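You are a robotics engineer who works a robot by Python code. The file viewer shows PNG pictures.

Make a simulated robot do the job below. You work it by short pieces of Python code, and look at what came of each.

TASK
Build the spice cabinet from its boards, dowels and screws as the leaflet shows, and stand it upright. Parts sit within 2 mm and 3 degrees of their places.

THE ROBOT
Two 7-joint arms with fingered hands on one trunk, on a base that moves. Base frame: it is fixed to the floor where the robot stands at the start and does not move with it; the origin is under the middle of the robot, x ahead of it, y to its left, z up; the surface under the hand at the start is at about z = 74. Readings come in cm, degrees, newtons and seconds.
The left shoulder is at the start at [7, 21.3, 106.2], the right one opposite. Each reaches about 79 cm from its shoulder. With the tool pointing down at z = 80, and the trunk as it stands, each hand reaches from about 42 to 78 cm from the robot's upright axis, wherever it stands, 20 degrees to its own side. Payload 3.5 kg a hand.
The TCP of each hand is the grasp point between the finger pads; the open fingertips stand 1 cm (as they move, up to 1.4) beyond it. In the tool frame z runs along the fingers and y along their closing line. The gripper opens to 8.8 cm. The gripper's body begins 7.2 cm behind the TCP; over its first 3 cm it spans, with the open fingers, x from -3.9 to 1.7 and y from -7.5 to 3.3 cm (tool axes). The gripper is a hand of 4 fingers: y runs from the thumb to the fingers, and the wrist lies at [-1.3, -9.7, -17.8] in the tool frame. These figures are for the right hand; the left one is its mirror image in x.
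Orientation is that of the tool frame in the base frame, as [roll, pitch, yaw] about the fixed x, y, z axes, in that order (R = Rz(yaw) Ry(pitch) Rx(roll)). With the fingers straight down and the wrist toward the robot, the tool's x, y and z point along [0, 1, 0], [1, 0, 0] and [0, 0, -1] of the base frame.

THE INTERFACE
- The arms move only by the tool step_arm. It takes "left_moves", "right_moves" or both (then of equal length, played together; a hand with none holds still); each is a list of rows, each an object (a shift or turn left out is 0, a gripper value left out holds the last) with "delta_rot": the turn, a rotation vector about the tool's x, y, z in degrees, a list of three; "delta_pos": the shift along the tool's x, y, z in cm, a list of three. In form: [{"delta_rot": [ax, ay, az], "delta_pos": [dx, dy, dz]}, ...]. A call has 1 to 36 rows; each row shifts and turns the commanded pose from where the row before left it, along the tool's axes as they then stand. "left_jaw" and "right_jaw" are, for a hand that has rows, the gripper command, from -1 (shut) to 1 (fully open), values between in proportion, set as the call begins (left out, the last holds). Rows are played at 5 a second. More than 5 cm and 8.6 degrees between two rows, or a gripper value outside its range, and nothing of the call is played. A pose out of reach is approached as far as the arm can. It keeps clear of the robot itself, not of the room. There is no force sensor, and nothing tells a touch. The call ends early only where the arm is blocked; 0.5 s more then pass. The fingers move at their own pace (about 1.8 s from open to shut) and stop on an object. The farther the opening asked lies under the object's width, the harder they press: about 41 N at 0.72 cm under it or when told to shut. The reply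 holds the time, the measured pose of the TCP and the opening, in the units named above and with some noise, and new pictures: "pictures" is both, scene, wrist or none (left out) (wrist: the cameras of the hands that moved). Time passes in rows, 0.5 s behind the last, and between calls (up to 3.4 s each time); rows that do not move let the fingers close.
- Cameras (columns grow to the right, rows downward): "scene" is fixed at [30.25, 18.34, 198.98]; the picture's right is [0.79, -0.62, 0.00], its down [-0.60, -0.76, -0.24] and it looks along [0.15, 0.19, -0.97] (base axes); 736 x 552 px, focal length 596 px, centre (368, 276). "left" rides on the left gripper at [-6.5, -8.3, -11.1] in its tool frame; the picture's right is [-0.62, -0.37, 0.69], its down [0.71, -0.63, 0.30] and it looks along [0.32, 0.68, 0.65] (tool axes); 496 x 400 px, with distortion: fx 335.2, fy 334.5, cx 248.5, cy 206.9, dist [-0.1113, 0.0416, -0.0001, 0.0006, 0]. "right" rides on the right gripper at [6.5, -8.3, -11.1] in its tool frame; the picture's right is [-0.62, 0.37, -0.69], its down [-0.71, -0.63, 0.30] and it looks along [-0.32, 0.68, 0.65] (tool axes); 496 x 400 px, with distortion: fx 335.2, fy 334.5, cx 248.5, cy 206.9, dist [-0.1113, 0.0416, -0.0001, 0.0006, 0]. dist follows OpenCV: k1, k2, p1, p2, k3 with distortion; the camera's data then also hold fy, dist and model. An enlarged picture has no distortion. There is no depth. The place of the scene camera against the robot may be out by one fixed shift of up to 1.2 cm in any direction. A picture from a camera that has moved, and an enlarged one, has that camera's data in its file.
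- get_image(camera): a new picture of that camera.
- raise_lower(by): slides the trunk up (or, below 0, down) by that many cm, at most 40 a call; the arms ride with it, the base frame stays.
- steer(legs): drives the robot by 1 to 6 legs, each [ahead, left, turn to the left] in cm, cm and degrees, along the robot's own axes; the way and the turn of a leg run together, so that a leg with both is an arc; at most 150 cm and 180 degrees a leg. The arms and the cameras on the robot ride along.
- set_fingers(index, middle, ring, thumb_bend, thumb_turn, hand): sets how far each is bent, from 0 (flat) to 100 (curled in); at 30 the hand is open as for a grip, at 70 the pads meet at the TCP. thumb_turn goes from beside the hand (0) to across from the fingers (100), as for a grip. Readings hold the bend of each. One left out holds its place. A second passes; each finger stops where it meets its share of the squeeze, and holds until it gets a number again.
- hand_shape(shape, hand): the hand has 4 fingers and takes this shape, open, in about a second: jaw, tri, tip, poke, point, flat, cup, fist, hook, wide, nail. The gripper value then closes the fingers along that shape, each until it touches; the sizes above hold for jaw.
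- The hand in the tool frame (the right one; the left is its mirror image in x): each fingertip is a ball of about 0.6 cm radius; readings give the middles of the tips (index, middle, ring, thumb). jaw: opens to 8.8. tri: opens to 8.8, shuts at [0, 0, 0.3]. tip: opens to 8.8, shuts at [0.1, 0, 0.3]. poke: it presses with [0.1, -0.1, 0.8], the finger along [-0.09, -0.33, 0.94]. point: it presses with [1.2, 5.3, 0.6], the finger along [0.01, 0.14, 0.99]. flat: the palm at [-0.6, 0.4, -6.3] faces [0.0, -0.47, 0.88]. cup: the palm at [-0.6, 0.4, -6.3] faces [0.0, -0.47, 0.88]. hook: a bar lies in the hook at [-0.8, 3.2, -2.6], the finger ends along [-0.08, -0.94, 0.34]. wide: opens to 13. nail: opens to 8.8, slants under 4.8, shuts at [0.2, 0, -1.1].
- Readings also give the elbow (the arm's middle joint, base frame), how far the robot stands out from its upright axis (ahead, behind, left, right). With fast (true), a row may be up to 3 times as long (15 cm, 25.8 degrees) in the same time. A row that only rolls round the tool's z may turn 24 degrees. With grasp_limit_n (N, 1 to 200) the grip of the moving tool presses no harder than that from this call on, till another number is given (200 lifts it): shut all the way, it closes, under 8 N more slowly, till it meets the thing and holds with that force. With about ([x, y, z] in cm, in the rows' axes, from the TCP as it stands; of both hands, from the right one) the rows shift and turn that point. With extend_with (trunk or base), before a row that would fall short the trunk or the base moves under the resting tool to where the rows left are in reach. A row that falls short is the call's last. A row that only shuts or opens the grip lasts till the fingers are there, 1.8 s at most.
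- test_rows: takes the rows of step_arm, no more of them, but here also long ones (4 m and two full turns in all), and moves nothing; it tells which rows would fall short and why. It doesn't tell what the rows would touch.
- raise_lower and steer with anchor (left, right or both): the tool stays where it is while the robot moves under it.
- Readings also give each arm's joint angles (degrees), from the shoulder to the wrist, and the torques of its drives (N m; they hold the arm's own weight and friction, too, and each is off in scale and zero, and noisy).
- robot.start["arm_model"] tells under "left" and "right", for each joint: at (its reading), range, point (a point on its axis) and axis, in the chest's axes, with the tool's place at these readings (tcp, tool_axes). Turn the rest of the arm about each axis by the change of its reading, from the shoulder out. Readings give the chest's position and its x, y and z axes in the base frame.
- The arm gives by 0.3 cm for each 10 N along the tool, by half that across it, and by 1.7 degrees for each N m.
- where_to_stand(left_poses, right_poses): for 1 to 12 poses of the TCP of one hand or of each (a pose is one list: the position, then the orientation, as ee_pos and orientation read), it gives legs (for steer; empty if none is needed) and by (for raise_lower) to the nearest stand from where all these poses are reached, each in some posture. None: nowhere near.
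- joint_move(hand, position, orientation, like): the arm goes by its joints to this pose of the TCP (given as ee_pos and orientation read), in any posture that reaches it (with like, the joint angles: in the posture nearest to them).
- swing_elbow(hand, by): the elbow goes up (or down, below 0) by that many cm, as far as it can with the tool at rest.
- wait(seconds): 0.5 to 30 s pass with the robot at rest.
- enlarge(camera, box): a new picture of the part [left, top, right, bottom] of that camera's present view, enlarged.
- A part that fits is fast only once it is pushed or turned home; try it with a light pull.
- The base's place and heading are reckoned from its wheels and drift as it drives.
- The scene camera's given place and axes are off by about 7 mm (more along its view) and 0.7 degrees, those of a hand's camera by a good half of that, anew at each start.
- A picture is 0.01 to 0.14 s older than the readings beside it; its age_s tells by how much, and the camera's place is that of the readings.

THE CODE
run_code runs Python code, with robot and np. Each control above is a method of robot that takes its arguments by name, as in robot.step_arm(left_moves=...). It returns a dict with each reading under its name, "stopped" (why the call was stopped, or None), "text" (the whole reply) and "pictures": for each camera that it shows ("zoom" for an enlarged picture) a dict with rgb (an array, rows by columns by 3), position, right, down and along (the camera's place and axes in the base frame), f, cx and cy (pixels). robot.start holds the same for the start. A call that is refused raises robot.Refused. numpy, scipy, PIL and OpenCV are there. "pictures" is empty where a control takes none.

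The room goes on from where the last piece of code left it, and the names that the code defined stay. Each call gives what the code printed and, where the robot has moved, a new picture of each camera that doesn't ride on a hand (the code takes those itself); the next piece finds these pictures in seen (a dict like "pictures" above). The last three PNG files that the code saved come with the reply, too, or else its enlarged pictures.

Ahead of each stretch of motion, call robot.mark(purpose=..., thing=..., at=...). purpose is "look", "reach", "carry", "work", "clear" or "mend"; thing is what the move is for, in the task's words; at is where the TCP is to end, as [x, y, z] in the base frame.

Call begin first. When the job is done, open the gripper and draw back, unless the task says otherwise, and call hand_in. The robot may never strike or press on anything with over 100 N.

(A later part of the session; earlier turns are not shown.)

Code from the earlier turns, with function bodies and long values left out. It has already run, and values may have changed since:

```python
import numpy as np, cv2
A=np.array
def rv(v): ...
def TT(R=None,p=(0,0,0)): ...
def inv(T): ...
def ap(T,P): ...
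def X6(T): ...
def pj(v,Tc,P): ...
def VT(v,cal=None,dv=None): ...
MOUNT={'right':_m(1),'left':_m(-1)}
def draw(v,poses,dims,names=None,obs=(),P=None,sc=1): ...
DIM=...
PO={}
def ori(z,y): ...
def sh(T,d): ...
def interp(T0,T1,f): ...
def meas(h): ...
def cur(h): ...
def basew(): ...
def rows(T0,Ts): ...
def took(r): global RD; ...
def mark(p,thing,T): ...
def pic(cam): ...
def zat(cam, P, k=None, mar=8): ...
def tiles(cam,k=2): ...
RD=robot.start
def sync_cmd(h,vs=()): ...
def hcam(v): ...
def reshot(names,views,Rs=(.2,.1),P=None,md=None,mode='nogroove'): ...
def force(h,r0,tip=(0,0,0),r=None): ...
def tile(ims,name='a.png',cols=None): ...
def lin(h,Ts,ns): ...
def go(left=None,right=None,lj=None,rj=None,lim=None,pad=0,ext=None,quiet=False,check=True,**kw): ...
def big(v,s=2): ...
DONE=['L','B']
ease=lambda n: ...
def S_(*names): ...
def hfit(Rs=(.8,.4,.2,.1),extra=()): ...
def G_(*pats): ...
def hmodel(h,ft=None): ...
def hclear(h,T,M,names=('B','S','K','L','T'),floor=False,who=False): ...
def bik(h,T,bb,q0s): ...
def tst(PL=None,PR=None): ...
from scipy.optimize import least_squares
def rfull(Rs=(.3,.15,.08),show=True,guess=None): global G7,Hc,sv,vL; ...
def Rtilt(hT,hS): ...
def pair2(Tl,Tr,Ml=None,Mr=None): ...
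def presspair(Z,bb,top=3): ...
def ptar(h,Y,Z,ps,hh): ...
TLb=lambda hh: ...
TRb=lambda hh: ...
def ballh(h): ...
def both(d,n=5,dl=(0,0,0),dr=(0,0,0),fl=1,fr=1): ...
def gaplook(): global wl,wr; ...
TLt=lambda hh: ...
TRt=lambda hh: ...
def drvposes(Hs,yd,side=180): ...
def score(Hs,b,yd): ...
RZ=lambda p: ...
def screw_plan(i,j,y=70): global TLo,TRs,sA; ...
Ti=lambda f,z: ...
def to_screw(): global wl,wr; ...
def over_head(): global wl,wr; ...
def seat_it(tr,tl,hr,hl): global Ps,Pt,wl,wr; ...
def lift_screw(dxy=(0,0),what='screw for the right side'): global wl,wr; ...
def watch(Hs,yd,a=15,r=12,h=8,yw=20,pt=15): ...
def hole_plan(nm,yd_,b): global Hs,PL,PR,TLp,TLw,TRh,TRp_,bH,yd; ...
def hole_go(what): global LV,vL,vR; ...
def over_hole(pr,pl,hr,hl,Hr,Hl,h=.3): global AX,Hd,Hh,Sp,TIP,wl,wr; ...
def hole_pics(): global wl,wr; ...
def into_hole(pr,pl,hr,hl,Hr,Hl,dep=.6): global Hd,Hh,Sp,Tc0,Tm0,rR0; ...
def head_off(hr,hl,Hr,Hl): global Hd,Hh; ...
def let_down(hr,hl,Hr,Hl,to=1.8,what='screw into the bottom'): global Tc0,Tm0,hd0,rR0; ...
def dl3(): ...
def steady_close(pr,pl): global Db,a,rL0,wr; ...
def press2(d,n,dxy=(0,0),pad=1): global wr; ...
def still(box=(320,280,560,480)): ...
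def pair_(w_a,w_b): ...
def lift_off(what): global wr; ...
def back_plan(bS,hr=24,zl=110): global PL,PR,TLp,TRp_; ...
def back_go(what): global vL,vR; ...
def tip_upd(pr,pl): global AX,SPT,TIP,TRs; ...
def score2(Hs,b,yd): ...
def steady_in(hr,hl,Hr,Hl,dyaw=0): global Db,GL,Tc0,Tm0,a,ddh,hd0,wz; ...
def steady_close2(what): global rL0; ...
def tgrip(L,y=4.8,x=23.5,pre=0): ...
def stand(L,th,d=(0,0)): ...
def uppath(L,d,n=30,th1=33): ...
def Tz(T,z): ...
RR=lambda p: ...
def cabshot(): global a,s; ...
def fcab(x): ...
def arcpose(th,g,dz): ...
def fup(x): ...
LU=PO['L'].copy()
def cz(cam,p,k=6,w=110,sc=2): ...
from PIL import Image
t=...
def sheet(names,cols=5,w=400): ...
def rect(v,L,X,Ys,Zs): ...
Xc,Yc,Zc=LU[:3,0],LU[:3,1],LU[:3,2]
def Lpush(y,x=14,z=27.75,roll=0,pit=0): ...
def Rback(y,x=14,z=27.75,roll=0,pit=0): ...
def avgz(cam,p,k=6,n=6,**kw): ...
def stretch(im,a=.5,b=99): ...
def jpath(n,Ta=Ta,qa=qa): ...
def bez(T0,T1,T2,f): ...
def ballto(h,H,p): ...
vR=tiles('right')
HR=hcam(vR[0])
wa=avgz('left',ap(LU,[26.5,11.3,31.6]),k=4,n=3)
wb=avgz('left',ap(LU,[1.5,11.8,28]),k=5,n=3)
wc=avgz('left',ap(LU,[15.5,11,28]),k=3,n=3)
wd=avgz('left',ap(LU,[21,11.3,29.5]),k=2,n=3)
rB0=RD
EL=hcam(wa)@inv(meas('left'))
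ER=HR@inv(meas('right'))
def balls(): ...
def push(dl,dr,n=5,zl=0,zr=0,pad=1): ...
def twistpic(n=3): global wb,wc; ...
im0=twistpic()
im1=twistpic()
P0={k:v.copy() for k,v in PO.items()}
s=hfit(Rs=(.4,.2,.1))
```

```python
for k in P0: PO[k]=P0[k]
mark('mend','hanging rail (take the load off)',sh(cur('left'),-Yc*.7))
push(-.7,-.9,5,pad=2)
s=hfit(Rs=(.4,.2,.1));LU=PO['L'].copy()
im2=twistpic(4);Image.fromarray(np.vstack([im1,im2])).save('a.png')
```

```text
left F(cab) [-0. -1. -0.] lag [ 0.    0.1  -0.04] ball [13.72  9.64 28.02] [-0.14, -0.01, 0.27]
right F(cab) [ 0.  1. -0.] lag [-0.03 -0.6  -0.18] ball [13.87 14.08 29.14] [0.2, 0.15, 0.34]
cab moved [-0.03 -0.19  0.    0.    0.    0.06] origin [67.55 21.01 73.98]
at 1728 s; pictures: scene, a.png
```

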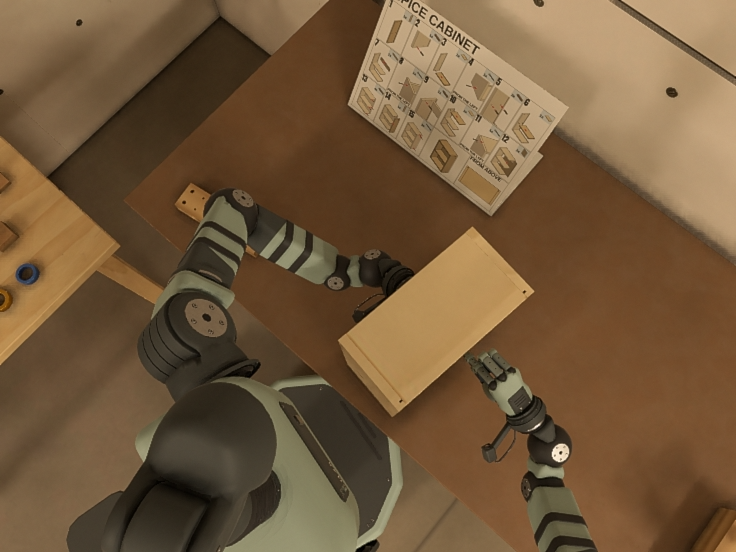

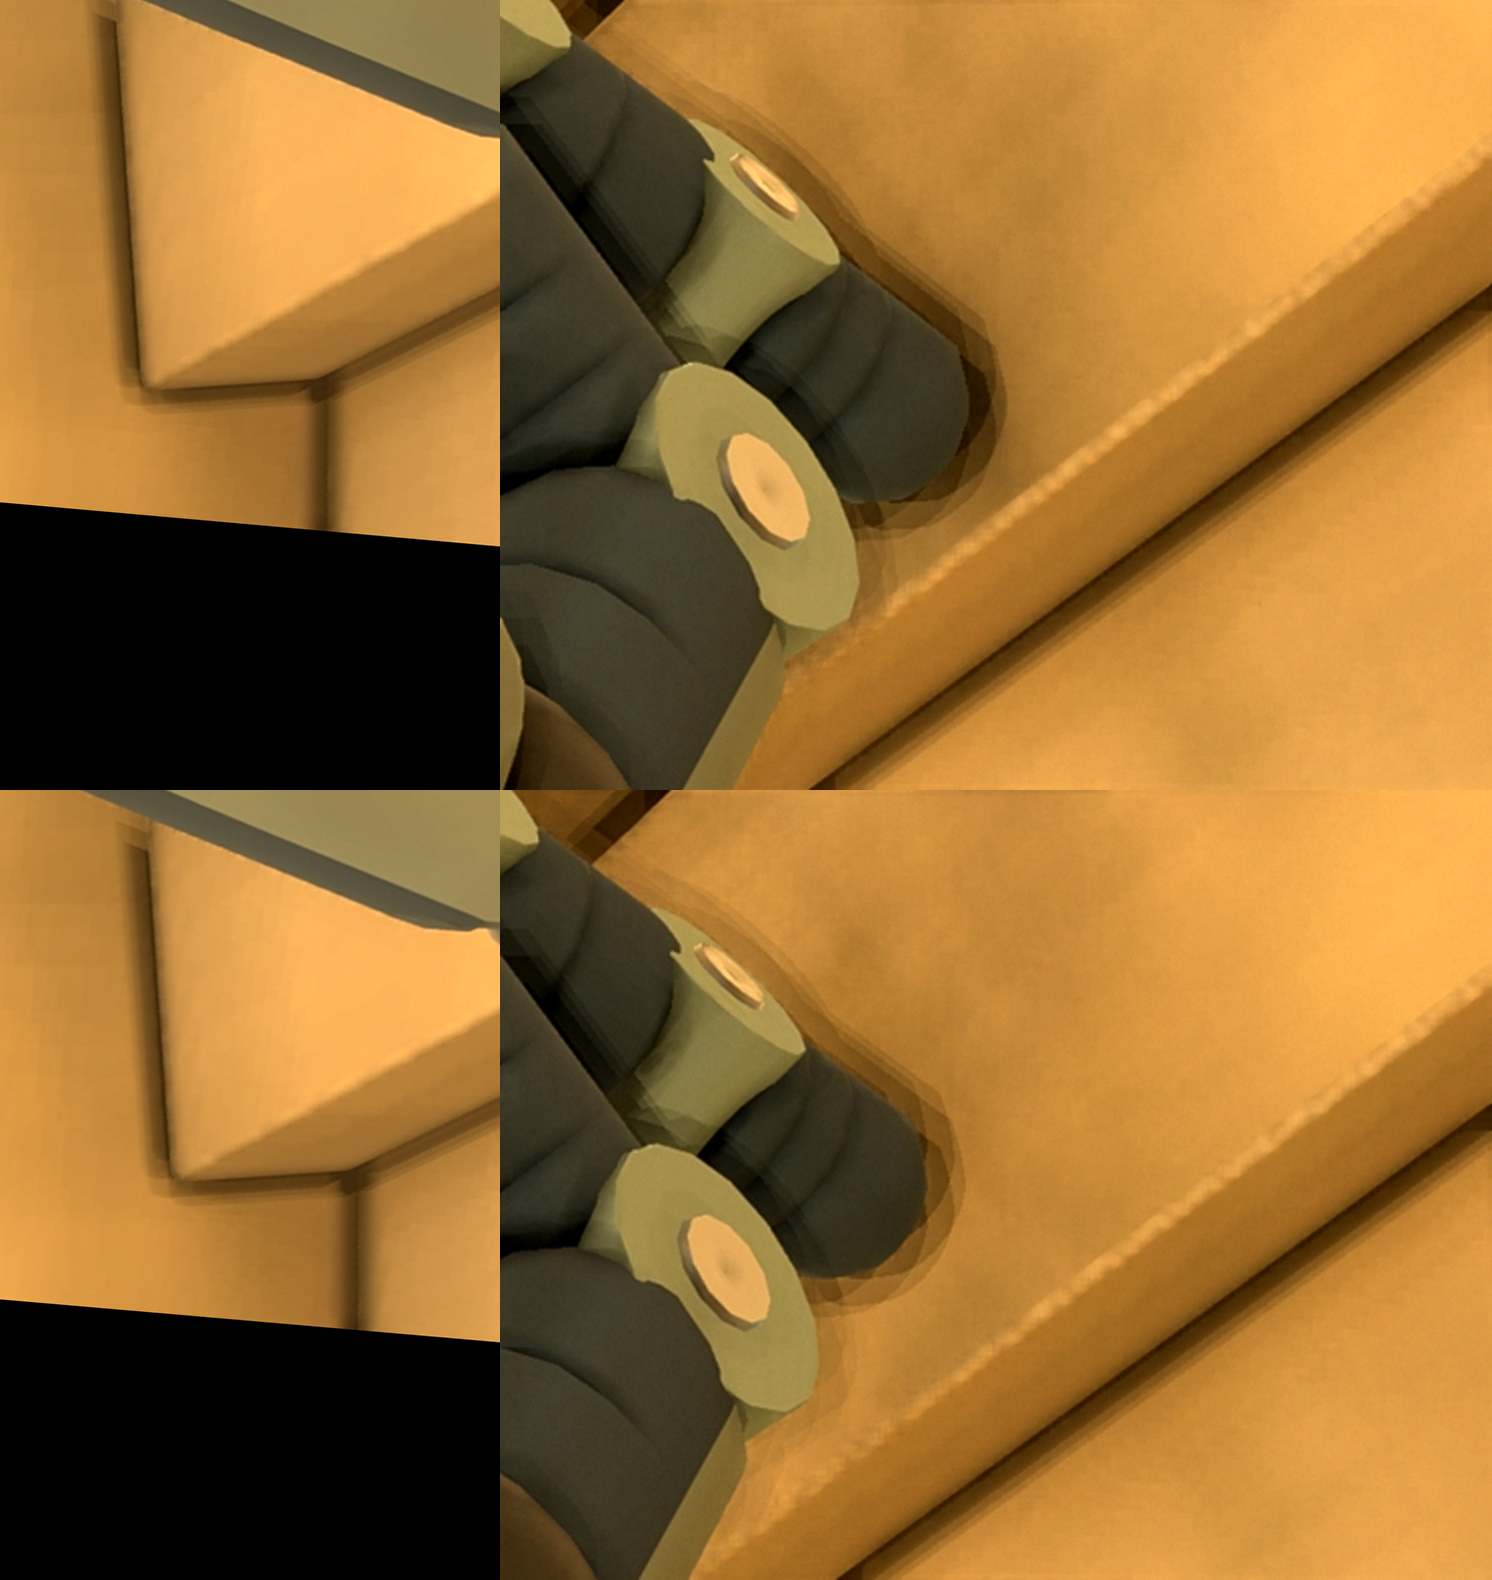

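```python
sync_cmd('right');sync_cmd('left');print(X6(inv(meas('right'))@cur('right')).round(2))
def Lpoint(y,x=14,z=31.4,roll=-20,pit=0,b=(-1.2,5.2,0)):
    R=rv(Xc*pit)@ori(Yc,Zc)@rv([0,0,roll]);return TT(R,ap(LU,[x,y,z])-R@A(b))
M=hmodel('left');M=M[~((M[:,0]<0)&(M[:,1]>-.5)&(M[:,2]>-4.5))]
for roll in(-12,-20,-28):
  for pit in(0,4):
    T=Lpoint(10.7,roll=roll,pit=pit);print(roll,pit,LU[:3,:3].T@T[:3,2].round(2),[(n,round(hclear('left',T,M,names=(n,)),1)) for n in('S','T','R')],hclear('left',sh(T,Yc*.8),M,names=('S',)).round(1),bik('left',T,basew(),[RD['left_joint angles']]),ap(inv(LU)@T,[-6.5,-8.3,-11.1]).round(1))
    Tc=T@MOUNT['left'];vv=pic('left') if roll==-12 and pit==0 else vv
    print('   ',pj(vv,Tc,ap(LU,[[1.5,11.3,32.2],[1.5,11.3,27.4],[1.5,12.9,25],[26.5,11.3,32.2],[26.5,11.3,27.4]])).round(0).tolist())
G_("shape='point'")
```

```text
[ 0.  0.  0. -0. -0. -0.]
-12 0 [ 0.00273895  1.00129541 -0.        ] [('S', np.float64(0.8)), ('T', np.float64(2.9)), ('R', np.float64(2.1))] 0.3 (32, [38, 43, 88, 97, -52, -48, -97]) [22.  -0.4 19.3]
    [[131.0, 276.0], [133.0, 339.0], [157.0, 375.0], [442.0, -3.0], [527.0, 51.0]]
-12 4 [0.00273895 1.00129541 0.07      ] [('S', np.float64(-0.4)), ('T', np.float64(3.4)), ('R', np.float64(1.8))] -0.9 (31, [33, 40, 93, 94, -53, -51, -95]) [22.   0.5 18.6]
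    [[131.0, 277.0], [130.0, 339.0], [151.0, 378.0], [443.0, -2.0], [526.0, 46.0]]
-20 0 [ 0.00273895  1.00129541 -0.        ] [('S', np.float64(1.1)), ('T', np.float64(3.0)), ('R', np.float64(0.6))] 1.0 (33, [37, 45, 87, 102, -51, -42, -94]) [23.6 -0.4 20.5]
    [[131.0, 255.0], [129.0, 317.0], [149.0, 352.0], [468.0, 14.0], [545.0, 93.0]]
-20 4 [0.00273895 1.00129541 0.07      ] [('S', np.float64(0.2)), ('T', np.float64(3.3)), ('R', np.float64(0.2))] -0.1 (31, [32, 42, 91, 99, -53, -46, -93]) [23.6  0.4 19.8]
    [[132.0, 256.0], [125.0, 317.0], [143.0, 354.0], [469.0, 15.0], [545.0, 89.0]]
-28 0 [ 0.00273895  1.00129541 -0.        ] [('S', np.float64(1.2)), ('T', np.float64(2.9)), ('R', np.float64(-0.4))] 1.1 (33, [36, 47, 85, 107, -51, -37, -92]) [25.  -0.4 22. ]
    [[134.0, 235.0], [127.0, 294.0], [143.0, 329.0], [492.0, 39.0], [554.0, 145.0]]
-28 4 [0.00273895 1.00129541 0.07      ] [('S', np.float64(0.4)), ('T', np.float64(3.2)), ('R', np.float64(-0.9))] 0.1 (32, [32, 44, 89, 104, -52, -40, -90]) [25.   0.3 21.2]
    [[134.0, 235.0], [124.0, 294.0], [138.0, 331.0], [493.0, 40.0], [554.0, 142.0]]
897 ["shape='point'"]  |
at 1728 s; pictures: none, as the robot has not moved
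```

```python
for X_,roll in((12,-18),(11,-18),(11,-14)):
    T=Lpoint(10.7,x=X_,roll=roll);print(X_,roll,[(n,round(hclear('left',T,M,names=(n,)),1)) for n in('S','T','R','L')],pj(vv,T@MOUNT['left'],ap(LU,[[26.5,11.3,32.2],[26.5,11.3,29.8],[26.5,11.3,27.4]])).round(0).tolist())
Tp=inv(EL)@Lpoint(8.9,x=11.5,z=31.0,roll=-18);Tp=sh(Tp,cur('left')[:3,3]-meas('left')[:3,3])
br=ap(inv(LU)@ER@meas('right'),RD['right_fingertips'][0]);print(br)
TRp=sh(cur('right'),LU[:3,:3]@(A([12,14.3,26.8])-br))
PL=A([interp(cur('left'),Tp,f) for f in ease(6)]);PR=A([interp(cur('right'),TRp,f) for f in ease(6)]);print([round(hclear('left',EL@T,hmodel('left'),names=('S','T','R')),1) for T in PL]);assert tst(PL,PR)
mark('mend','hanging rail (nudge its upper edge back to square)',Tp)
go(left=PL,right=PR)
took(robot.hand_shape(shape='point',hand='left'));print(RD['left_fingertips']);balls()
tile([big(draw(pic('left'),PO,DIM,DONE)),big(draw(pic('right'),PO,DIM,DONE))],'a.png')
```

```text
12 -18 [('S', np.float64(1.0)), ('T', np.float64(3.0)), ('R', np.float64(2.7)), ('L', np.float64(6.6))] [[517.0, -33.0], [564.0, -4.0], [627.0, 32.0]]
11 -18 [('S', np.float64(1.0)), ('T', np.float64(3.0)), ('R', np.float64(3.7)), ('L', np.float64(5.6))] [[551.0, -60.0], [608.0, -34.0], [691.0, -4.0]]
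11 -14 [('S', np.float64(0.9)), ('T', np.float64(2.9)), ('R', np.float64(4.5)), ('L', np.float64(5.3))] [[527.0, -67.0], [583.0, -49.0], [664.0, -28.0]]
[13.91552168 14.25189511 29.13523854]
[np.float64(1.0), np.float64(1.4), np.float64(2.0), np.float64(1.8), np.float64(1.6), np.float64(1.5)]
every row is in reach
left t 1730 p [54.46 13.82 99.62] dp [-0.03  0.05 -0.04] dr [-0.03 -0.25 -0.11] open 0.0 q [35, 45, 94, 95, -50, -48, -90] elb [ 43.  54. 101.]
right t 1730 p [ 53.85   8.42 100.77] dp [-0.09 -0.03  0.05] dr [ 0.1  -0.02 -0.2 ] open 0.02 q [68, 37, 58, 84, -69, -49, -83] elb [ 34. -23. 109.]
[[-1.04, 5.44, -0.12], [0.84, -0.8, -4.28], [2.12, -0.83, -4.71], [-1.61, 2.75, -2.31]]
left F(cab) [ 1. -0. -1.] lag [-0.    0.01  0.14] ball [11.3   8.78 31.32] [-1.04, 5.44, -0.12]
right F(cab) [ 0.  1. -0.] lag [0.08 0.08 0.04] ball [12.05 14.51 26.81] [0.18, 0.09, 0.2]
at 1731 s; pictures: scene, a.png
```

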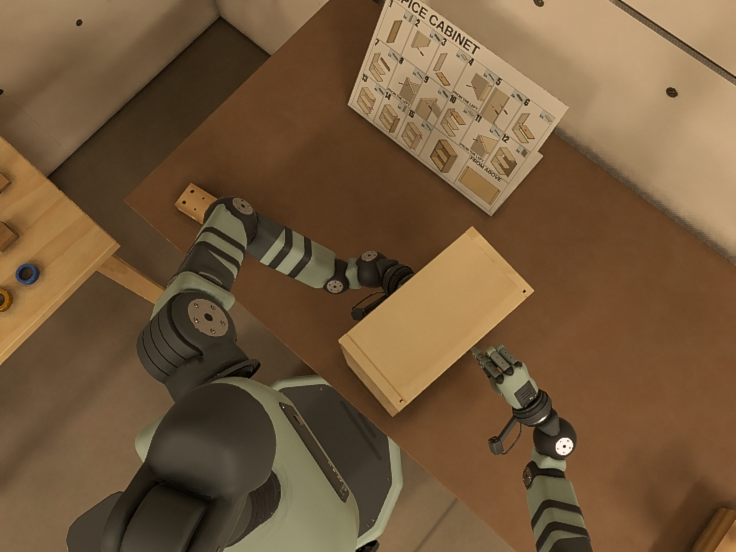

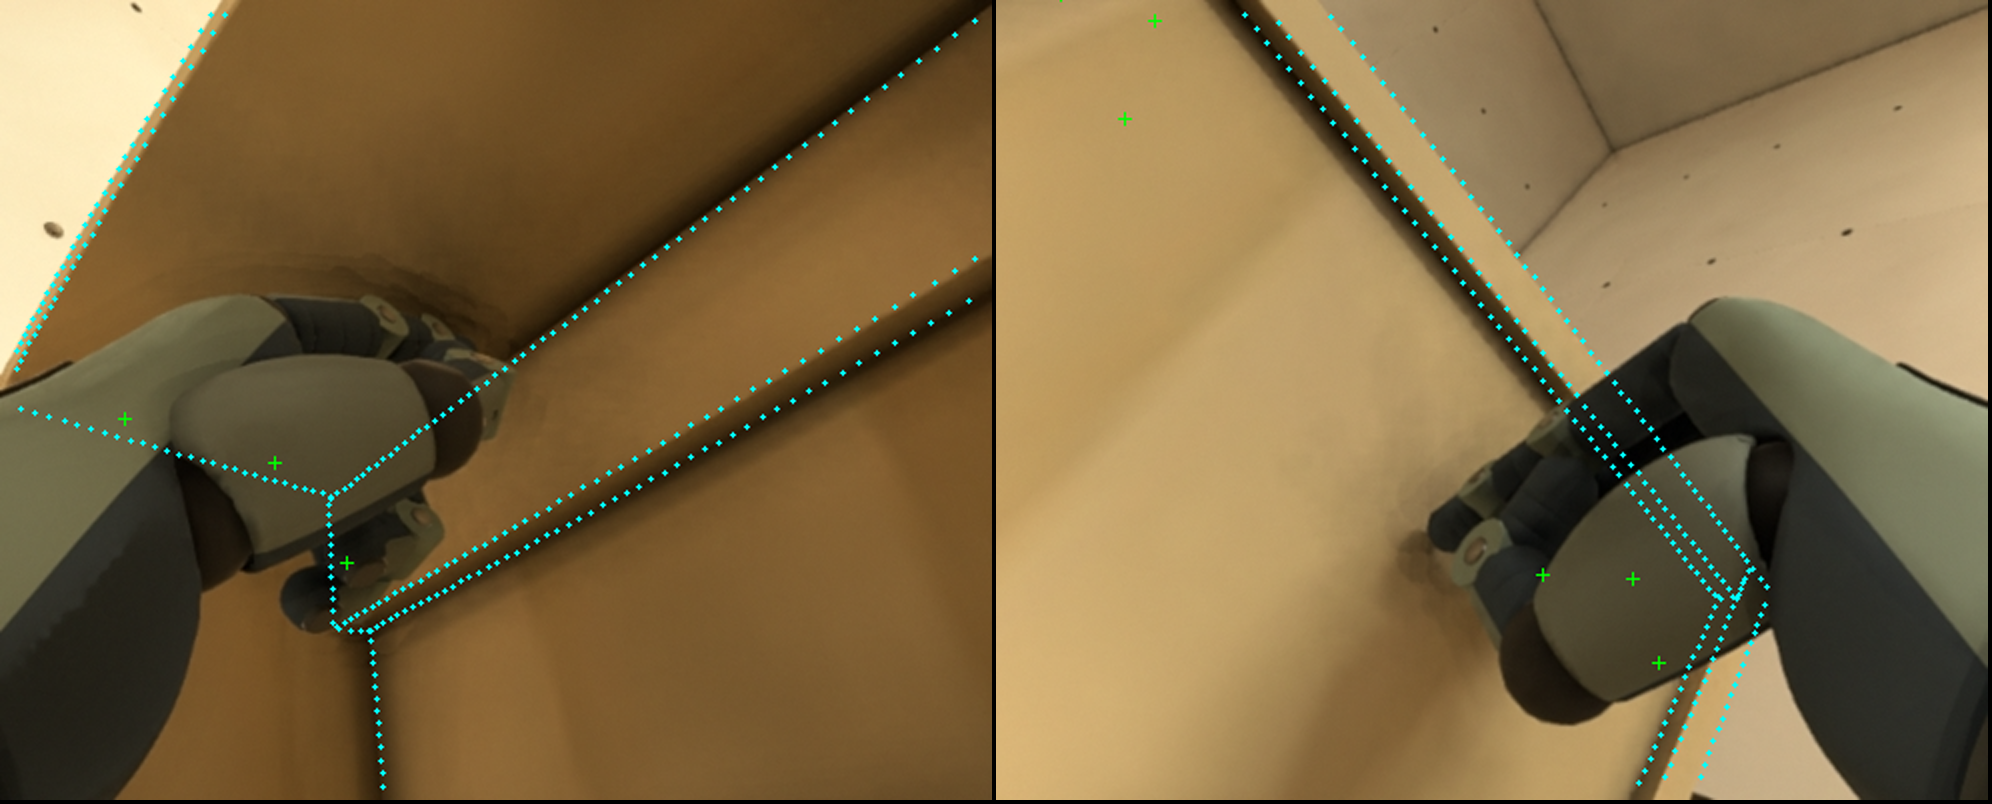

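```python
Zp=np.arange(25.5,33.2,.01)
def prof(n=2,X0=14.5,X1=18.5):
    v=avgz('left',ap(LU,[[X0,11.28,26],[X1,11.28,26],[X0,11.28,33],[X1,11.28,33]]),k=2,n=n) if False else None
    out=[];ims=[]
    for zc in(32.2,27.):
        v=avgz('left',ap(LU,[(X0+X1)/2,11.28,zc]),k=4,n=n);Zs=np.arange(zc-.9,zc+.9,.005);Xs=np.arange((X0+X1)/2-1.2,(X0+X1)/2+1.2,.01)
        XX,ZZ=np.meshgrid(Xs,Zs);q=pj(v,VT(v),ap(LU,np.c_[XX.ravel(),np.full(XX.size,11.28),ZZ.ravel()])).reshape(*XX.shape,2).astype(np.float32)
        im=cv2.remap(v['rgb'],q[...,0],q[...,1],cv2.INTER_CUBIC);out.append((Zs,im.mean((1,2))));ims.append(stretch(im[::-1]))
    return out,np.vstack(ims),ap(inv(LU),VT(v)[:3,3])
o,im,cam=prof();print(cam)
for Zs,g in o:
    d=np.gradient(cv2.GaussianBlur(g[None].astype(np.float32),(0,0),2)[0]);print('max',Zs[d.argmax()].round(3),d.max().round(2),'min',Zs[d.argmin()].round(3),d.min().round(2));print(g[::10].round(0).tolist())
wb=avgz('left',ap(LU,[1.5,12.3,27.2]),k=6,n=3)
b=stretch(rect(wb,LU,1.5,np.arange(10,14,.008),np.arange(30,24.24,-.008)),2,99)
Image.fromarray(np.hstack([im,b[:im.shape[0]]])).save('a.png')
```

```text
[20.6395027  -1.82328486 19.77205   ]
max 32.75 1.34 min 32.45 -6.05
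[83.0, 82.0, 82.0, 81.0, 80.0, 79.0, 79.0, 79.0, 78.0, 76.0, 75.0, 75.0, 75.0, 75.0, 75.0, 74.0, 74.0, 74.0, 74.0, 73.0, 72.0, 70.0, 65.0, 40.0, 17.0, 21.0, 20.0, 20.0, 28.0, 35.0, 42.0, 50.0, 51.0, 51.0, 52.0, 52.0]
max 26.615 3.19 min 26.4 -2.05
[69.0, 69.0, 67.0, 65.0, 63.0, 62.0, 53.0, 41.0, 37.0, 22.0, 18.0, 40.0, 46.0, 49.0, 50.0, 51.0, 51.0, 52.0, 53.0, 54.0, 54.0, 55.0, 61.0, 76.0, 81.0, 85.0, 85.0, 85.0, 85.0, 85.0, 85.0, 85.0, 85.0, 85.0, 85.0, 85.0]
at 1731 s; pictures: a.png
```

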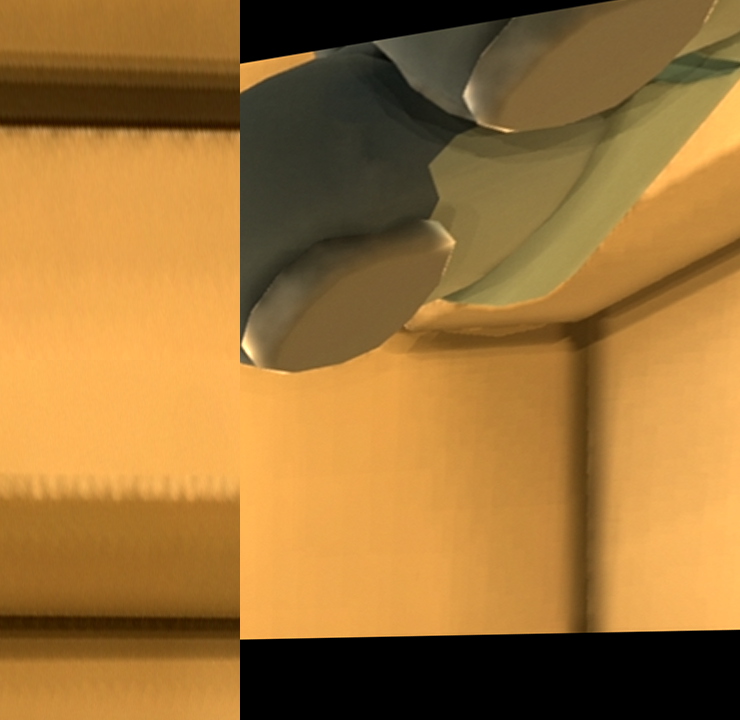

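```python
def edges3(n=2):
    o,im,cam=prof(n);(Za,ga),(Zb,gb)=o
    def cen(Zs,g,sg,lo,hi,s):
        d=sg*np.gradient(cv2.GaussianBlur(g[None].astype(np.float32),(0,0),s)[0]);m=(Zs>lo)&(Zs<hi);i=np.where(m)[0][d[m].argmax()];k=int(2.5*s);w=np.clip(d[i-k:i+k+1]-.4*d[i],0,None);return float((Zs[i-k:i+k+1]*w).sum()/w.sum())
    zt=cen(Za,ga,-1,31.5,32.95,2);i=gb[:220].argmin();zr=cen(Zb,gb,1,Zb[i],Zb[i]+.2,2);zf=cen(Zb,gb,1,zr+.35,27.75,7)
    return np.arctan2(A([zt,zf,zr])-cam[2],11.28-cam[1]),cam[1:],im,A([zt,zf,zr])
def el3(t,c,dp):
    P=A([[-.67,2.5],[-.67,-2.5],[.67,-2.5]]);a=np.radians(t);P=P@A([[np.cos(a),np.sin(a)],[-np.sin(a),np.cos(a)]])+[11.99,29.8]
    return np.arctan2(P[:,1]-c[1],P[:,0]-c[0])+np.radians(dp)
e0,c0,_,z0=edges3(4);OFF=e0-el3(3.6,c0,0);print(z0,np.degrees(OFF).round(2))
def gauge(n=2):
    e,c,im,z=edges3(n);gauge.im=im
    r=least_squares(lambda x:np.r_[np.degrees(el3(x[0],c+x[1:3],x[3])+OFF-e)/[.02,.04,.02],x[1]/.2,x[2]/.15,x[3]/.5],np.zeros(4))
    tb=least_squares(lambda x:np.diff((el3(x[0],c,0)+OFF-e)[1:])*1e3,[0.]).x[0]
    print('twist %.1f (bottom face %.1f)'%(r.x[0],tb),r.x[1:].round(2),z.round(2));return r.x[0],tb
gauge();gauge()
def ballnow(h): return ap(inv(LU)@(EL if h=='left' else ER)@meas(h),RD[h+'_fingertips'][0])
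bl,br=ballnow('left'),ballnow('right')
push(10.5-bl[1],br[1]-13.9,6,zl=31.45-bl[2],pad=0);gauge()
Image.fromarray(np.hstack([gauge.im,cv2.resize(pic('left')['rgb'],(893,720)),cv2.resize(pic('right')['rgb'],(893,720))])).save('a.png')
```

```text
[32.45116956 27.2228778  26.61598549] [0.2  0.24 0.22]
twist 3.6 (bottom face 3.6) [ 0.  0. -0.] [32.45 27.22 26.62]
twist 3.6 (bottom face 3.6) [-0. -0.  0.] [32.45 27.22 26.62]
left F(cab) [0. 6. 2.] lag [ 0.06 -0.14  0.11] ball [11.47 10.43 31.28] [-1.11, 5.27, -0.01]
right F(cab) [-2. -4. -2.] lag [0.05 0.15 0.14] ball [12.05 14.07 26.74] [0.21, -0.1, 0.14]
twist 3.5 (bottom face 3.2) [0.11 0.05 0.  ] [32.54 27.23 26.53]
at 1733 s; pictures: scene
```

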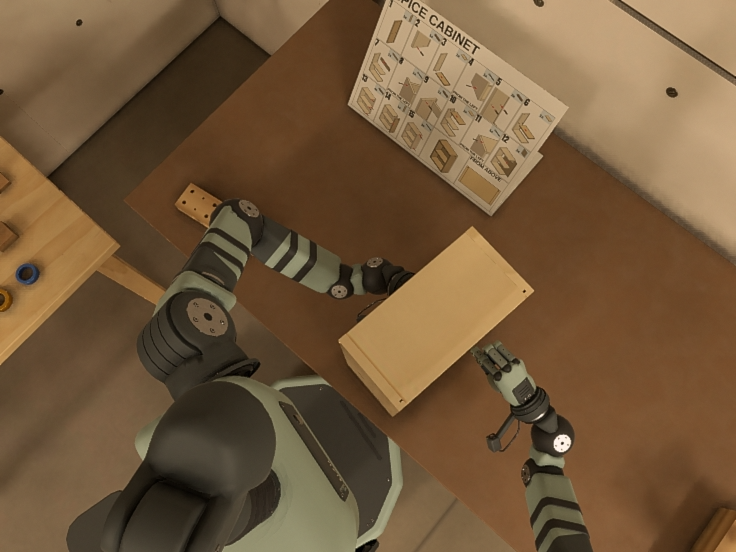

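```python
mark('mend','hanging rail (nudge its upper edge back to square)',sh(cur('left'),Yc*.4))
for i in range(6):
    t0=gauge()[0] if i==0 else t
    d=.05 if t0>2.8 else .02
    push(d,d,1,pad=0);t,tb=gauge()
    if min(t,tb)<1.2: break
Image.fromarray(np.hstack([gauge.im,cv2.resize(pic('left')['rgb'],(893,720)),cv2.resize(pic('right')['rgb'],(893,720))])).save('a.png')
```

```text
twist 3.5 (bottom face 3.2) [0.11 0.05 0.  ] [32.54 27.23 26.53]
left F(cab) [1. 7. 2.] lag [ 0.01 -0.15  0.11] ball [11.54 10.46 31.27] [-1.23, 5.22, -0.01]
right F(cab) [ 0. -5. -2.] lag [0.05 0.19 0.12] ball [12.05 14.06 26.72] [0.21, -0.1, 0.14]
twist 3.5 (bottom face 2.9) [0.19 0.07 0.05] [32.63 27.28 26.57]
left F(cab) [0. 8. 2.] lag [ 0.01 -0.19  0.06] ball [11.55 10.46 31.22] [-1.23, 5.22, -0.01]
right F(cab) [-0. -5. -1.] lag [-0.02  0.28  0.01] ball [11.98 14.1  26.61] [0.21, -0.1, 0.14]
twist 3.4 (bottom face 2.8) [0.19 0.06 0.07] [32.65 27.3  26.58]
left F(cab) [1. 8. 2.] lag [ 0.02 -0.21  0.03] ball [11.55 10.48 31.19] [-1.23, 5.22, -0.01]
right F(cab) [ 1. -6. -2.] lag [-0.02  0.35  0.01] ball [12.06 14.03 26.72] [0.29, 0.03, 0.21]
twist 3.5 (bottom face 3.2) [ 0.09  0.06 -0.04] [32.49 27.2  26.48]
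left F(cab) [1. 8. 1.] lag [ 0.   -0.32  0.01] ball [11.39 10.25 31.2 ] [-1.11, 5.3, -0.18]
right F(cab) [ 1. -8. -2.] lag [-0.    0.27  0.26] ball [11.96 13.96 26.83] [0.17, -0.12, 0.18]
twist 3.5 (bottom face 3.2) [ 0.09  0.06 -0.04] [32.49 27.2  26.49]
left F(cab) [-1. 12.  1.] lag [ 0.03 -0.39  0.03] ball [11.44 10.41 31.26] [-1.13, 5.33, 0.01]
right F(cab) [ 1. -7. -1.] lag [-0.01  0.31  0.23] ball [11.95 13.95 26.8 ] [0.17, -0.12, 0.18]
twist 3.6 (bottom face 2.7) [0.26 0.09 0.08] [32.71 27.31 26.59]
left F(cab) [-0. 11.  1.] lag [ 0.01 -0.44  0.04] ball [11.42 10.4  31.27] [-1.13, 5.33, 0.01]
right F(cab) [ -1. -11.  -1.] lag [-0.01  0.36  0.22] ball [11.95 13.95 26.79] [0.17, -0.12, 0.18]
twist 3.4 (bottom face 2.9) [0.12 0.   0.13] [32.66 27.33 26.61]
at 1736 s; pictures: scene
```

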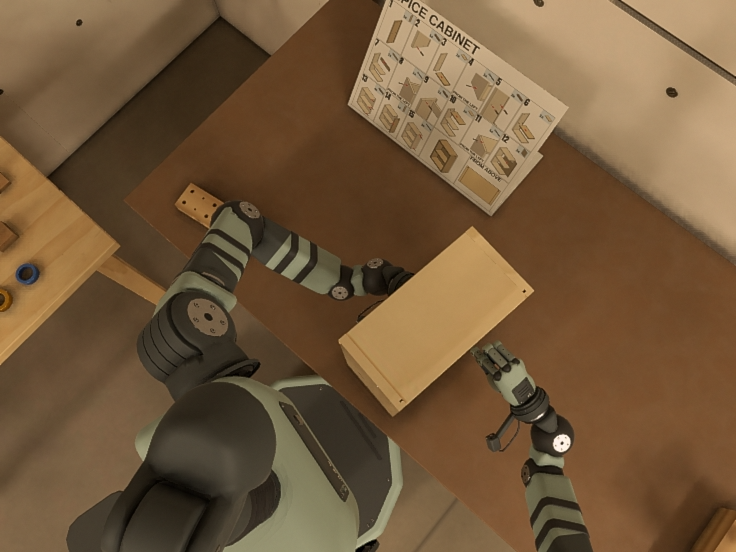

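```python
for i in range(9):
    d=.05 if t>2.9 else .02
    push(d,d,1,pad=0);t,tb=gauge()
    if t<1.3: break
Image.fromarray(np.hstack([gauge.im,cv2.resize(pic('left')['rgb'],(893,720)),cv2.resize(pic('right')['rgb'],(893,720))])).save('a.png')
```

```text
left F(cab) [ 0. 13.  2.] lag [ 0.   -0.49  0.03] ball [11.5  10.33 31.25] [-1.22, 5.29, -0.05]
right F(cab) [ -2. -11.  -1.] lag [-0.03  0.37  0.25] ball [11.93 13.92 26.76] [0.17, -0.18, 0.18]
twist 3.4 (bottom face 3.0) [0.1  0.03 0.06] [32.58 27.27 26.55]
left F(cab) [ 0. 13.  2.] lag [ 0.   -0.52  0.03] ball [11.52 10.34 31.25] [-1.22, 5.29, -0.05]
right F(cab) [ -2. -17.  -3.] lag [-0.03  0.45  0.24] ball [11.99 13.89 26.8 ] [0.23, -0.12, 0.23]
twist 3.4 (bottom face 3.0) [0.1  0.02 0.06] [32.58 27.27 26.55]
left F(cab) [-1. 15.  1.] lag [-0.04 -0.46  0.04] ball [11.4  10.4  31.35] [-1.17, 5.4, -0.09]
right F(cab) [ -1. -18.  -7.] lag [-0.06  0.66  0.37] ball [11.84 13.82 27.35] [0.11, 0.34, 0.36]
twist -2.6 (bottom face -3.9) [0.28 0.06 0.19] [32.59 27.65 26.72]
at 1738 s; pictures: scene
```

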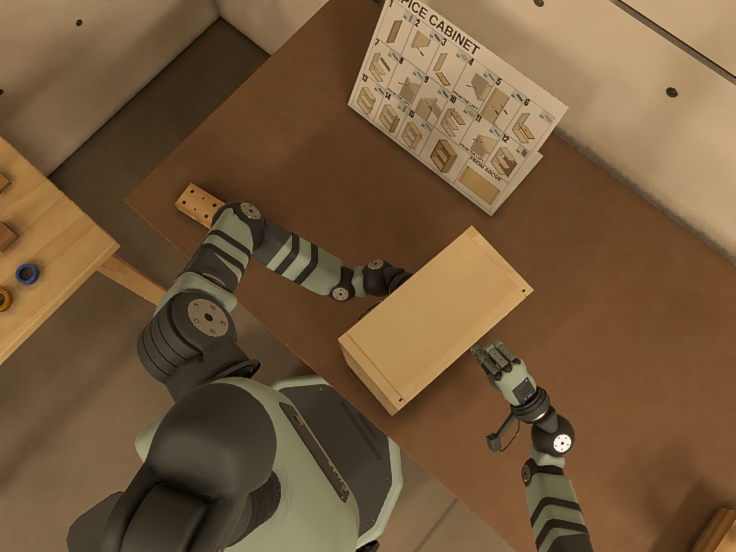

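```python
bL=A([-1.15,5.35,-.05])
Tq=Lpoint(9.9,x=11.8,z=27.95,roll=-14,pit=-14,b=bL)
print([(n,round(hclear('left',sh(Tq,Yc*1.2),M,names=(n,)),1)) for n in('S','T','R','L')],bik('left',Tq,basew(),[RD['left_joint angles']]),ap(inv(LU)@Tq,[-6.5,-8.3,-11.1]).round(1),pj(vv,Tq@MOUNT['left'],ap(LU,[[1.5,11.3,32.2],[1.5,11.3,27.4],[1.5,12.9,25],[16.5,11.3,32.2],[16.5,11.3,27.4]])).round(0).tolist())
Tq=inv(EL)@Tq
L1=sh(cur('left'),-Yc*1.1);R1=sh(cur('right'),Yc*1.1);R2=sh(R1,-Zc*4.5)
PL=A([interp(cur('left'),L1,f) for f in(.3,.7,1)]+[interp(L1,Tq,f) for f in ease(7)]);PR=A([interp(cur('right'),R1,f) for f in(.3,.7,1)]+[interp(R1,R2,f) for f in ease(7)])
print([round(hclear('left',EL@T,M,names=('S','T','R')),1) for T in PL],[ap(inv(LU)@EL@T,bL).round(1).tolist() for T in PL[2::2]]);assert tst(PL,PR)
mark('mend','hanging rail (nudge its lower edge back to square)',Tq)
go(left=PL,right=PR);took(robot.hand_shape(shape='fist',hand='right'));print(RD['right_fingertips']);rB0=RD
s=hfit(Rs=(.4,.2,.1));LU=PO['L'].copy();balls();gauge()
tile([big(draw(pic('left'),PO,DIM,DONE)),big(draw(pic('right'),PO,DIM,DONE))],'a.png')
```

```text
[('S', np.float64(1.7)), ('T', np.float64(4.8)), ('R', np.float64(4.7)), ('L', np.float64(6.2))] (37, [49, 50, 76, 98, -47, -42, -97]) [20.3 -3.7 19. ] [[140.0, 215.0], [156.0, 271.0], [182.0, 300.0], [281.0, 77.0], [320.0, 140.0]]
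[np.float64(0.7), np.float64(0.8), np.float64(0.9), np.float64(1.0), np.float64(1.2), np.float64(1.5), np.float64(1.9), np.float64(2.4), np.float64(2.7), np.float64(2.8)] [[11.4, 9.9, 31.3], [11.5, 9.9, 30.7], [11.6, 9.9, 29.3], [11.8, 9.9, 28.1]]
every row is in reach
left t 1741 p [54.44 14.14 96.52] dp [-0.09  0.1  -0.09] dr [0.01 0.17 0.04] open 0.0 q [45, 51, 84, 99, -40, -44, -100] elb [ 45.  56. 105.]
right t 1741 p [53.85  8.47 96.29] dp [-0.08  0.05  0.07] dr [ 0.1  -0.02 -0.2 ] open 0.02 q [57, 33, 65, 74, -70, -56, -81] elb [ 33. -21. 105.]
[[0.47, -0.49, -4.57], [-0.79, -0.62, -4.51], [-2.08, -0.86, -4.81], [1.85, 1.7, -1.6]]
cab moved [-0.04 -0.49  0.    0.    0.    0.62] origin [67.67 21.49 73.98]
left F(cab) [0. 0. 0.] lag [ 0.18 -0.19  0.06] ball [12.21 10.13 27.93] [-1.2, 5.27, 0.02]
right F(cab) [0. 0. 0.] lag [ 0.   -0.23  0.04] ball [12.51 19.38 22.77] [0.47, -0.49, -4.57]
twist -3.0 (bottom face -3.3) [ 0.08  0.05 -0.04] [32.28 27.46 26.66]
at 1743 s; pictures: scene, a.png
```

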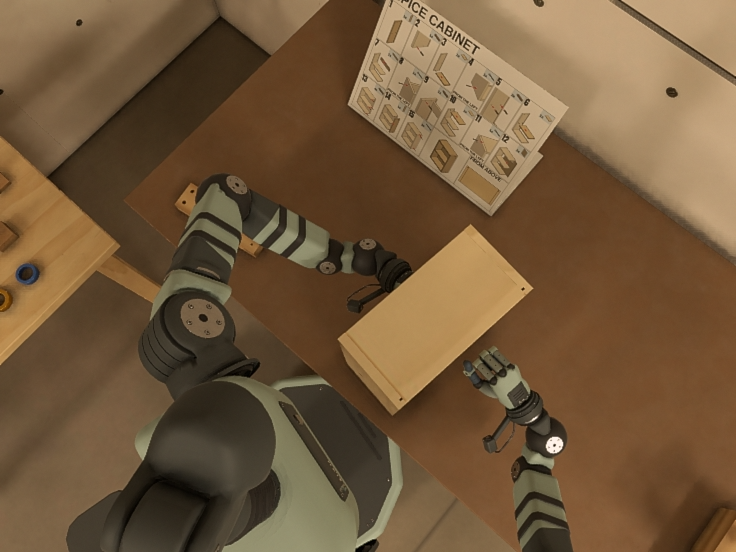

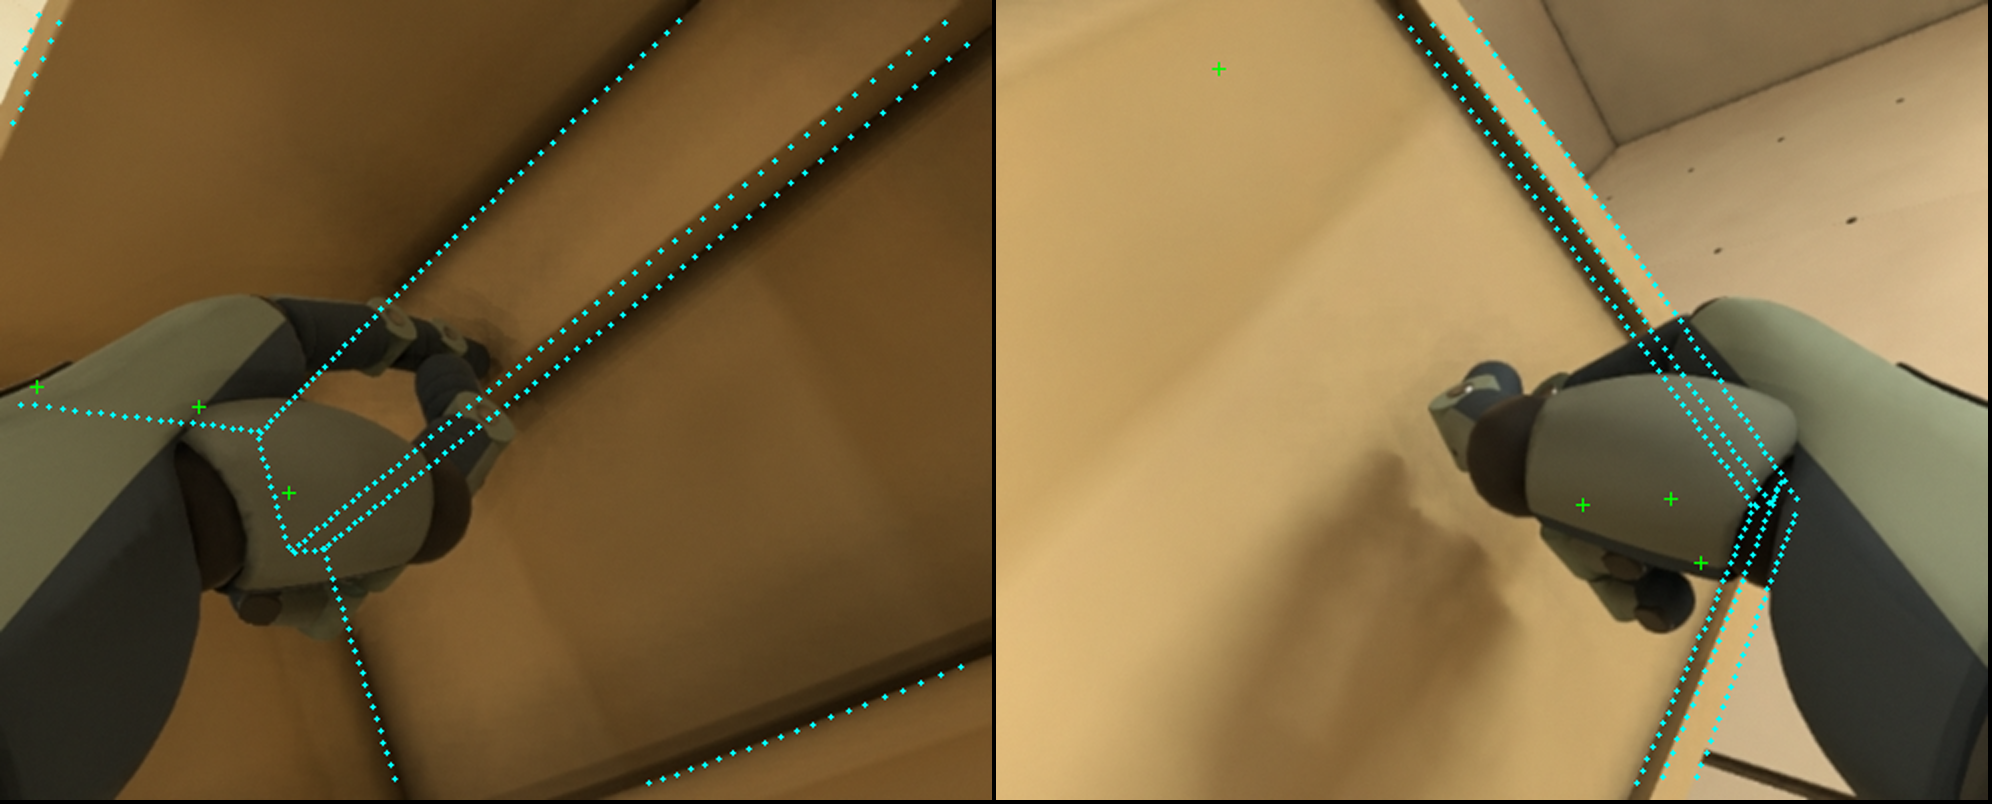

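```python
took(robot.set_fingers(thumb_bend=5,thumb_turn=10,hand='right'));print(RD['right_fingertips'],RD['right_bend'])
vR=tiles('right');reshot(['T','L','R'],vR,Rs=(.3,.15,.1),mode='sil');HR=hcam(vR[0]);ER=HR@inv(meas('right'))
tr=ap(inv(LU),HR[:3,3]);print('right TCP',tr.round(2),'knuckles',ap(inv(LU)@HR,[[.7,1.2,-1.9],[-.9,1.2,-1.9],[-2.6,1.2,-1.9]]).round(2).tolist())
bl=ballnow('left');print(bl)
Xc,Yc,Zc=LU[:3,0],LU[:3,1],LU[:3,2]
go(left=lin('left',[sh(cur('left'),Yc*(10.42-bl[1])+Zc*(27.95-bl[2]))],[6]),right=A([sh(cur('right'),(-Yc*(tr[1]-12.95)+Xc*(12.9-tr[0]))*f) for f in ease(6)]),quiet=True);balls();t,tb=gauge()
wr=zat('right',ap(HR,[-.5,1.2,-1.2])-Yc*2,k=2);tile([big(pic('right')),big(wr)],'a.png')
```

```text
[[0.55, -0.39, -4.86], [-0.78, -0.61, -4.81], [-2.08, -0.78, -5.24], [8.39, -4.45, -5.62]] [100.0, 100.0, 100.0, 8.0, 16.0]
edges 128 med 0.025 p90 0.053 | pts 0 med 0.000 max 0.000
right TCP [11.82 14.87 22.13] knuckles [[12.56, 16.45, 23.7], [10.96, 16.48, 23.71], [9.26, 16.5, 23.72]]
[12.26267113 10.17419893 27.83704616]
left F(cab) [-0.  3.  1.] lag [ 0.06 -0.19 -0.09] ball [12.01 10.45 27.82] [-1.1, 5.24, 0.15]
right F(cab) [ 1. -0.  1.] lag [-0.01 -0.23 -0.03] ball [13.4  17.57 22.75] [0.55, -0.39, -4.86]
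twist -2.9 (bottom face -3.3) [ 0.11  0.07 -0.06] [32.27 27.45 26.65]
at 1746 s; pictures: scene, a.png
```

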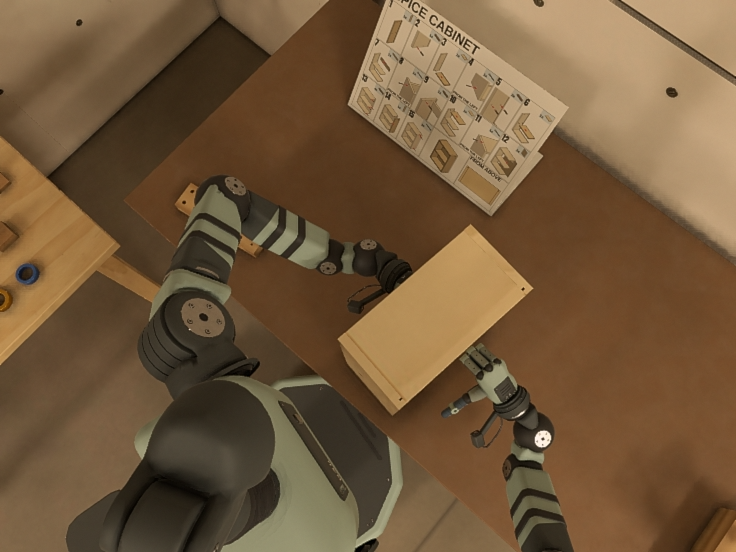

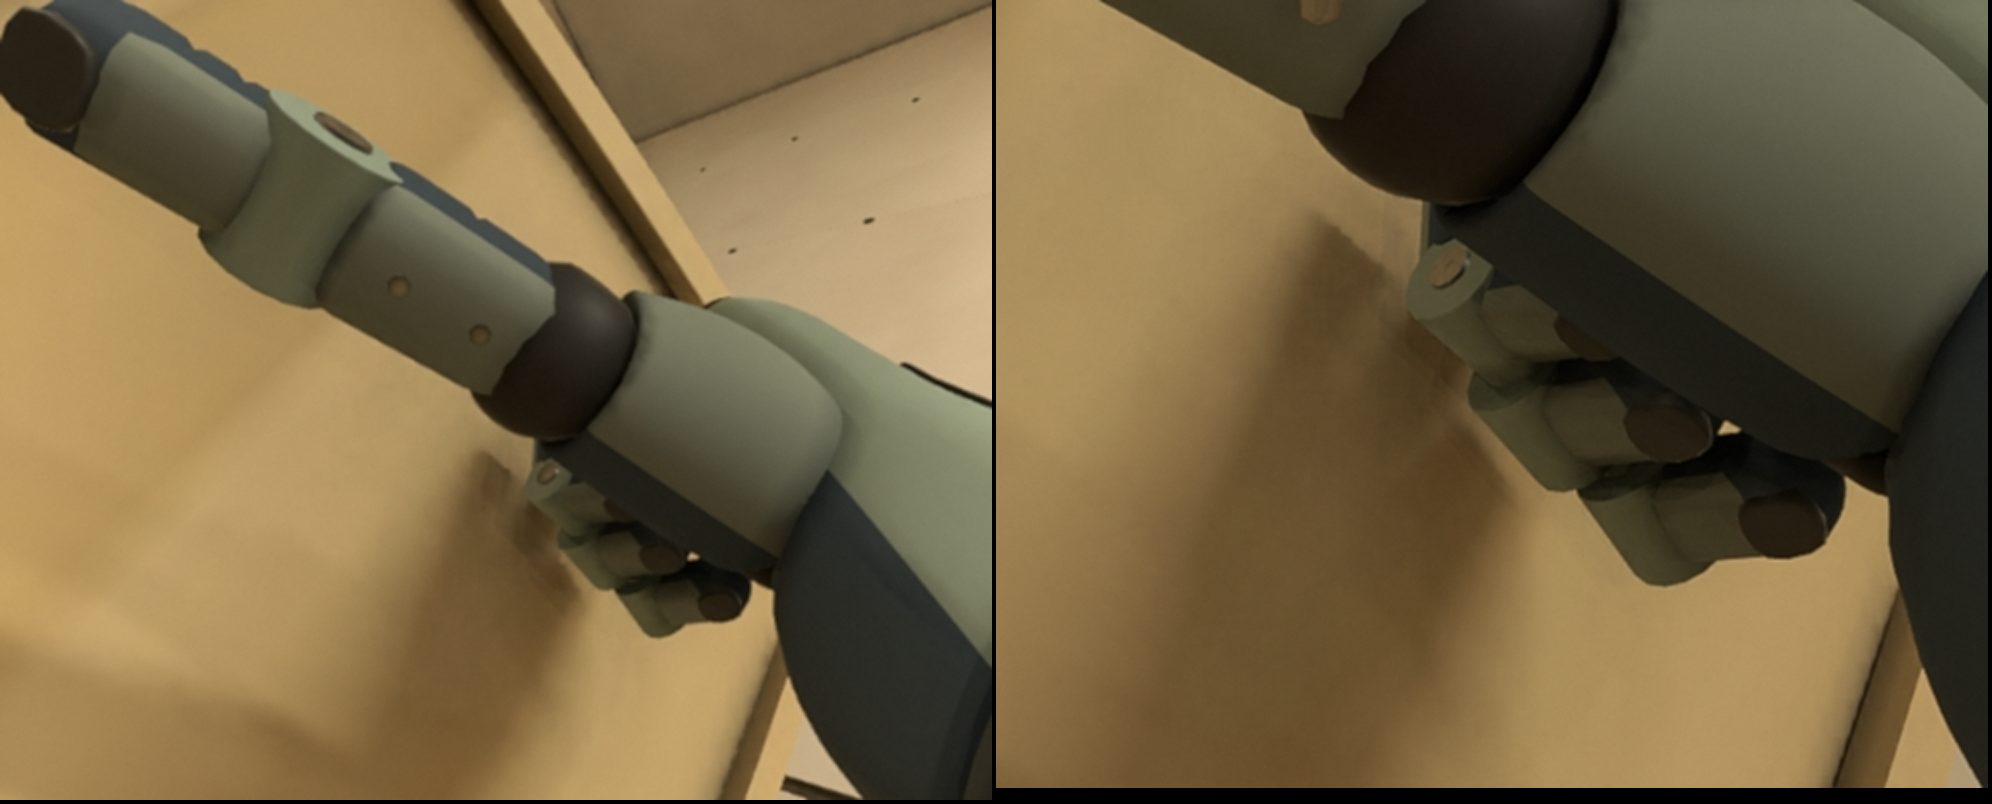

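```python
mark('mend','hanging rail (nudge its lower edge back to square)',sh(cur('left'),Yc*.4))
def fy(): return (LU[:3,:3].T@force('left',rB0))[1],-(LU[:3,:3].T@force('right',rB0))[1]
def nudge(dl,dr,n=1):
    go(left=lin('left',[sh(cur('left'),Yc*dl)],[n]),right=lin('right',[sh(cur('right'),-Yc*dr)],[n]),quiet=True)
    f=fy();print('%.2f %.2f F %.1f %.1f'%(dl,dr,*f),RD['left_fingertips'][0],'lag',[round(float(Yc@(meas(h)[:3,3]-cur(h)[:3,3])),2) for h in('left','right')],end=' ');return f,gauge()
f,(t,tb)=nudge(0,.55,3)
for i in range(7):
    if t>-2.3 or np.mean(f)>7: break
    f,(t,tb)=nudge(0,.15) if f[1]<3 else nudge(.06,.06)
```

```text
0.00 0.55 F 2.6 1.3 [-1.09, 5.27, -0.14] lag [-0.04, -0.13] twist -2.9 (bottom face -3.4) [ 0.12  0.06 -0.04] [32.3  27.47 26.66]
0.00 0.15 F 3.3 0.3 [-1.1, 5.28, -0.16] lag [-0.04, -0.07] twist -2.8 (bottom face -2.8) [ 0.01  0.06 -0.17] [32.14 27.35 26.56]
0.00 0.15 F 3.2 0.5 [-1.23, 5.19, -0.11] lag [-0.05, 0.04] twist -2.9 (bottom face -2.8) [-0.    0.06 -0.18] [32.12 27.35 26.55]
0.00 0.15 F 3.2 2.2 [-1.15, 5.24, -0.01] lag [-0.05, 0.07] twist -2.8 (bottom face -2.8) [ 0.01  0.06 -0.16] [32.15 27.36 26.57]
0.00 0.15 F 2.4 0.2 [-1.15, 5.24, -0.01] lag [-0.06, -0.01] twist -2.8 (bottom face -2.8) [-0.    0.05 -0.14] [32.15 27.37 26.57]
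0.00 0.15 F 3.2 2.1 [-1.17, 5.27, 0.06] lag [-0.08, 0.09] twist -2.8 (bottom face -2.9) [ 0.02  0.06 -0.16] [32.15 27.36 26.56]
0.00 0.15 F 3.3 3.9 [-1.18, 5.21, 0.0] lag [-0.14, 0.22] twist -2.9 (bottom face -3.3) [0.11 0.02 0.07] [32.38 27.54 26.73]
0.06 0.06 F 2.8 5.6 [-1.22, 5.31, -0.11] lag [-0.18, 0.19] twist -2.9 (bottom face -3.4) [0.12 0.02 0.09] [32.4  27.55 26.74]
at 1751 s; pictures: scene, 5119_zoom.png, 5120_zoom.png, 5121_zoom.png
```

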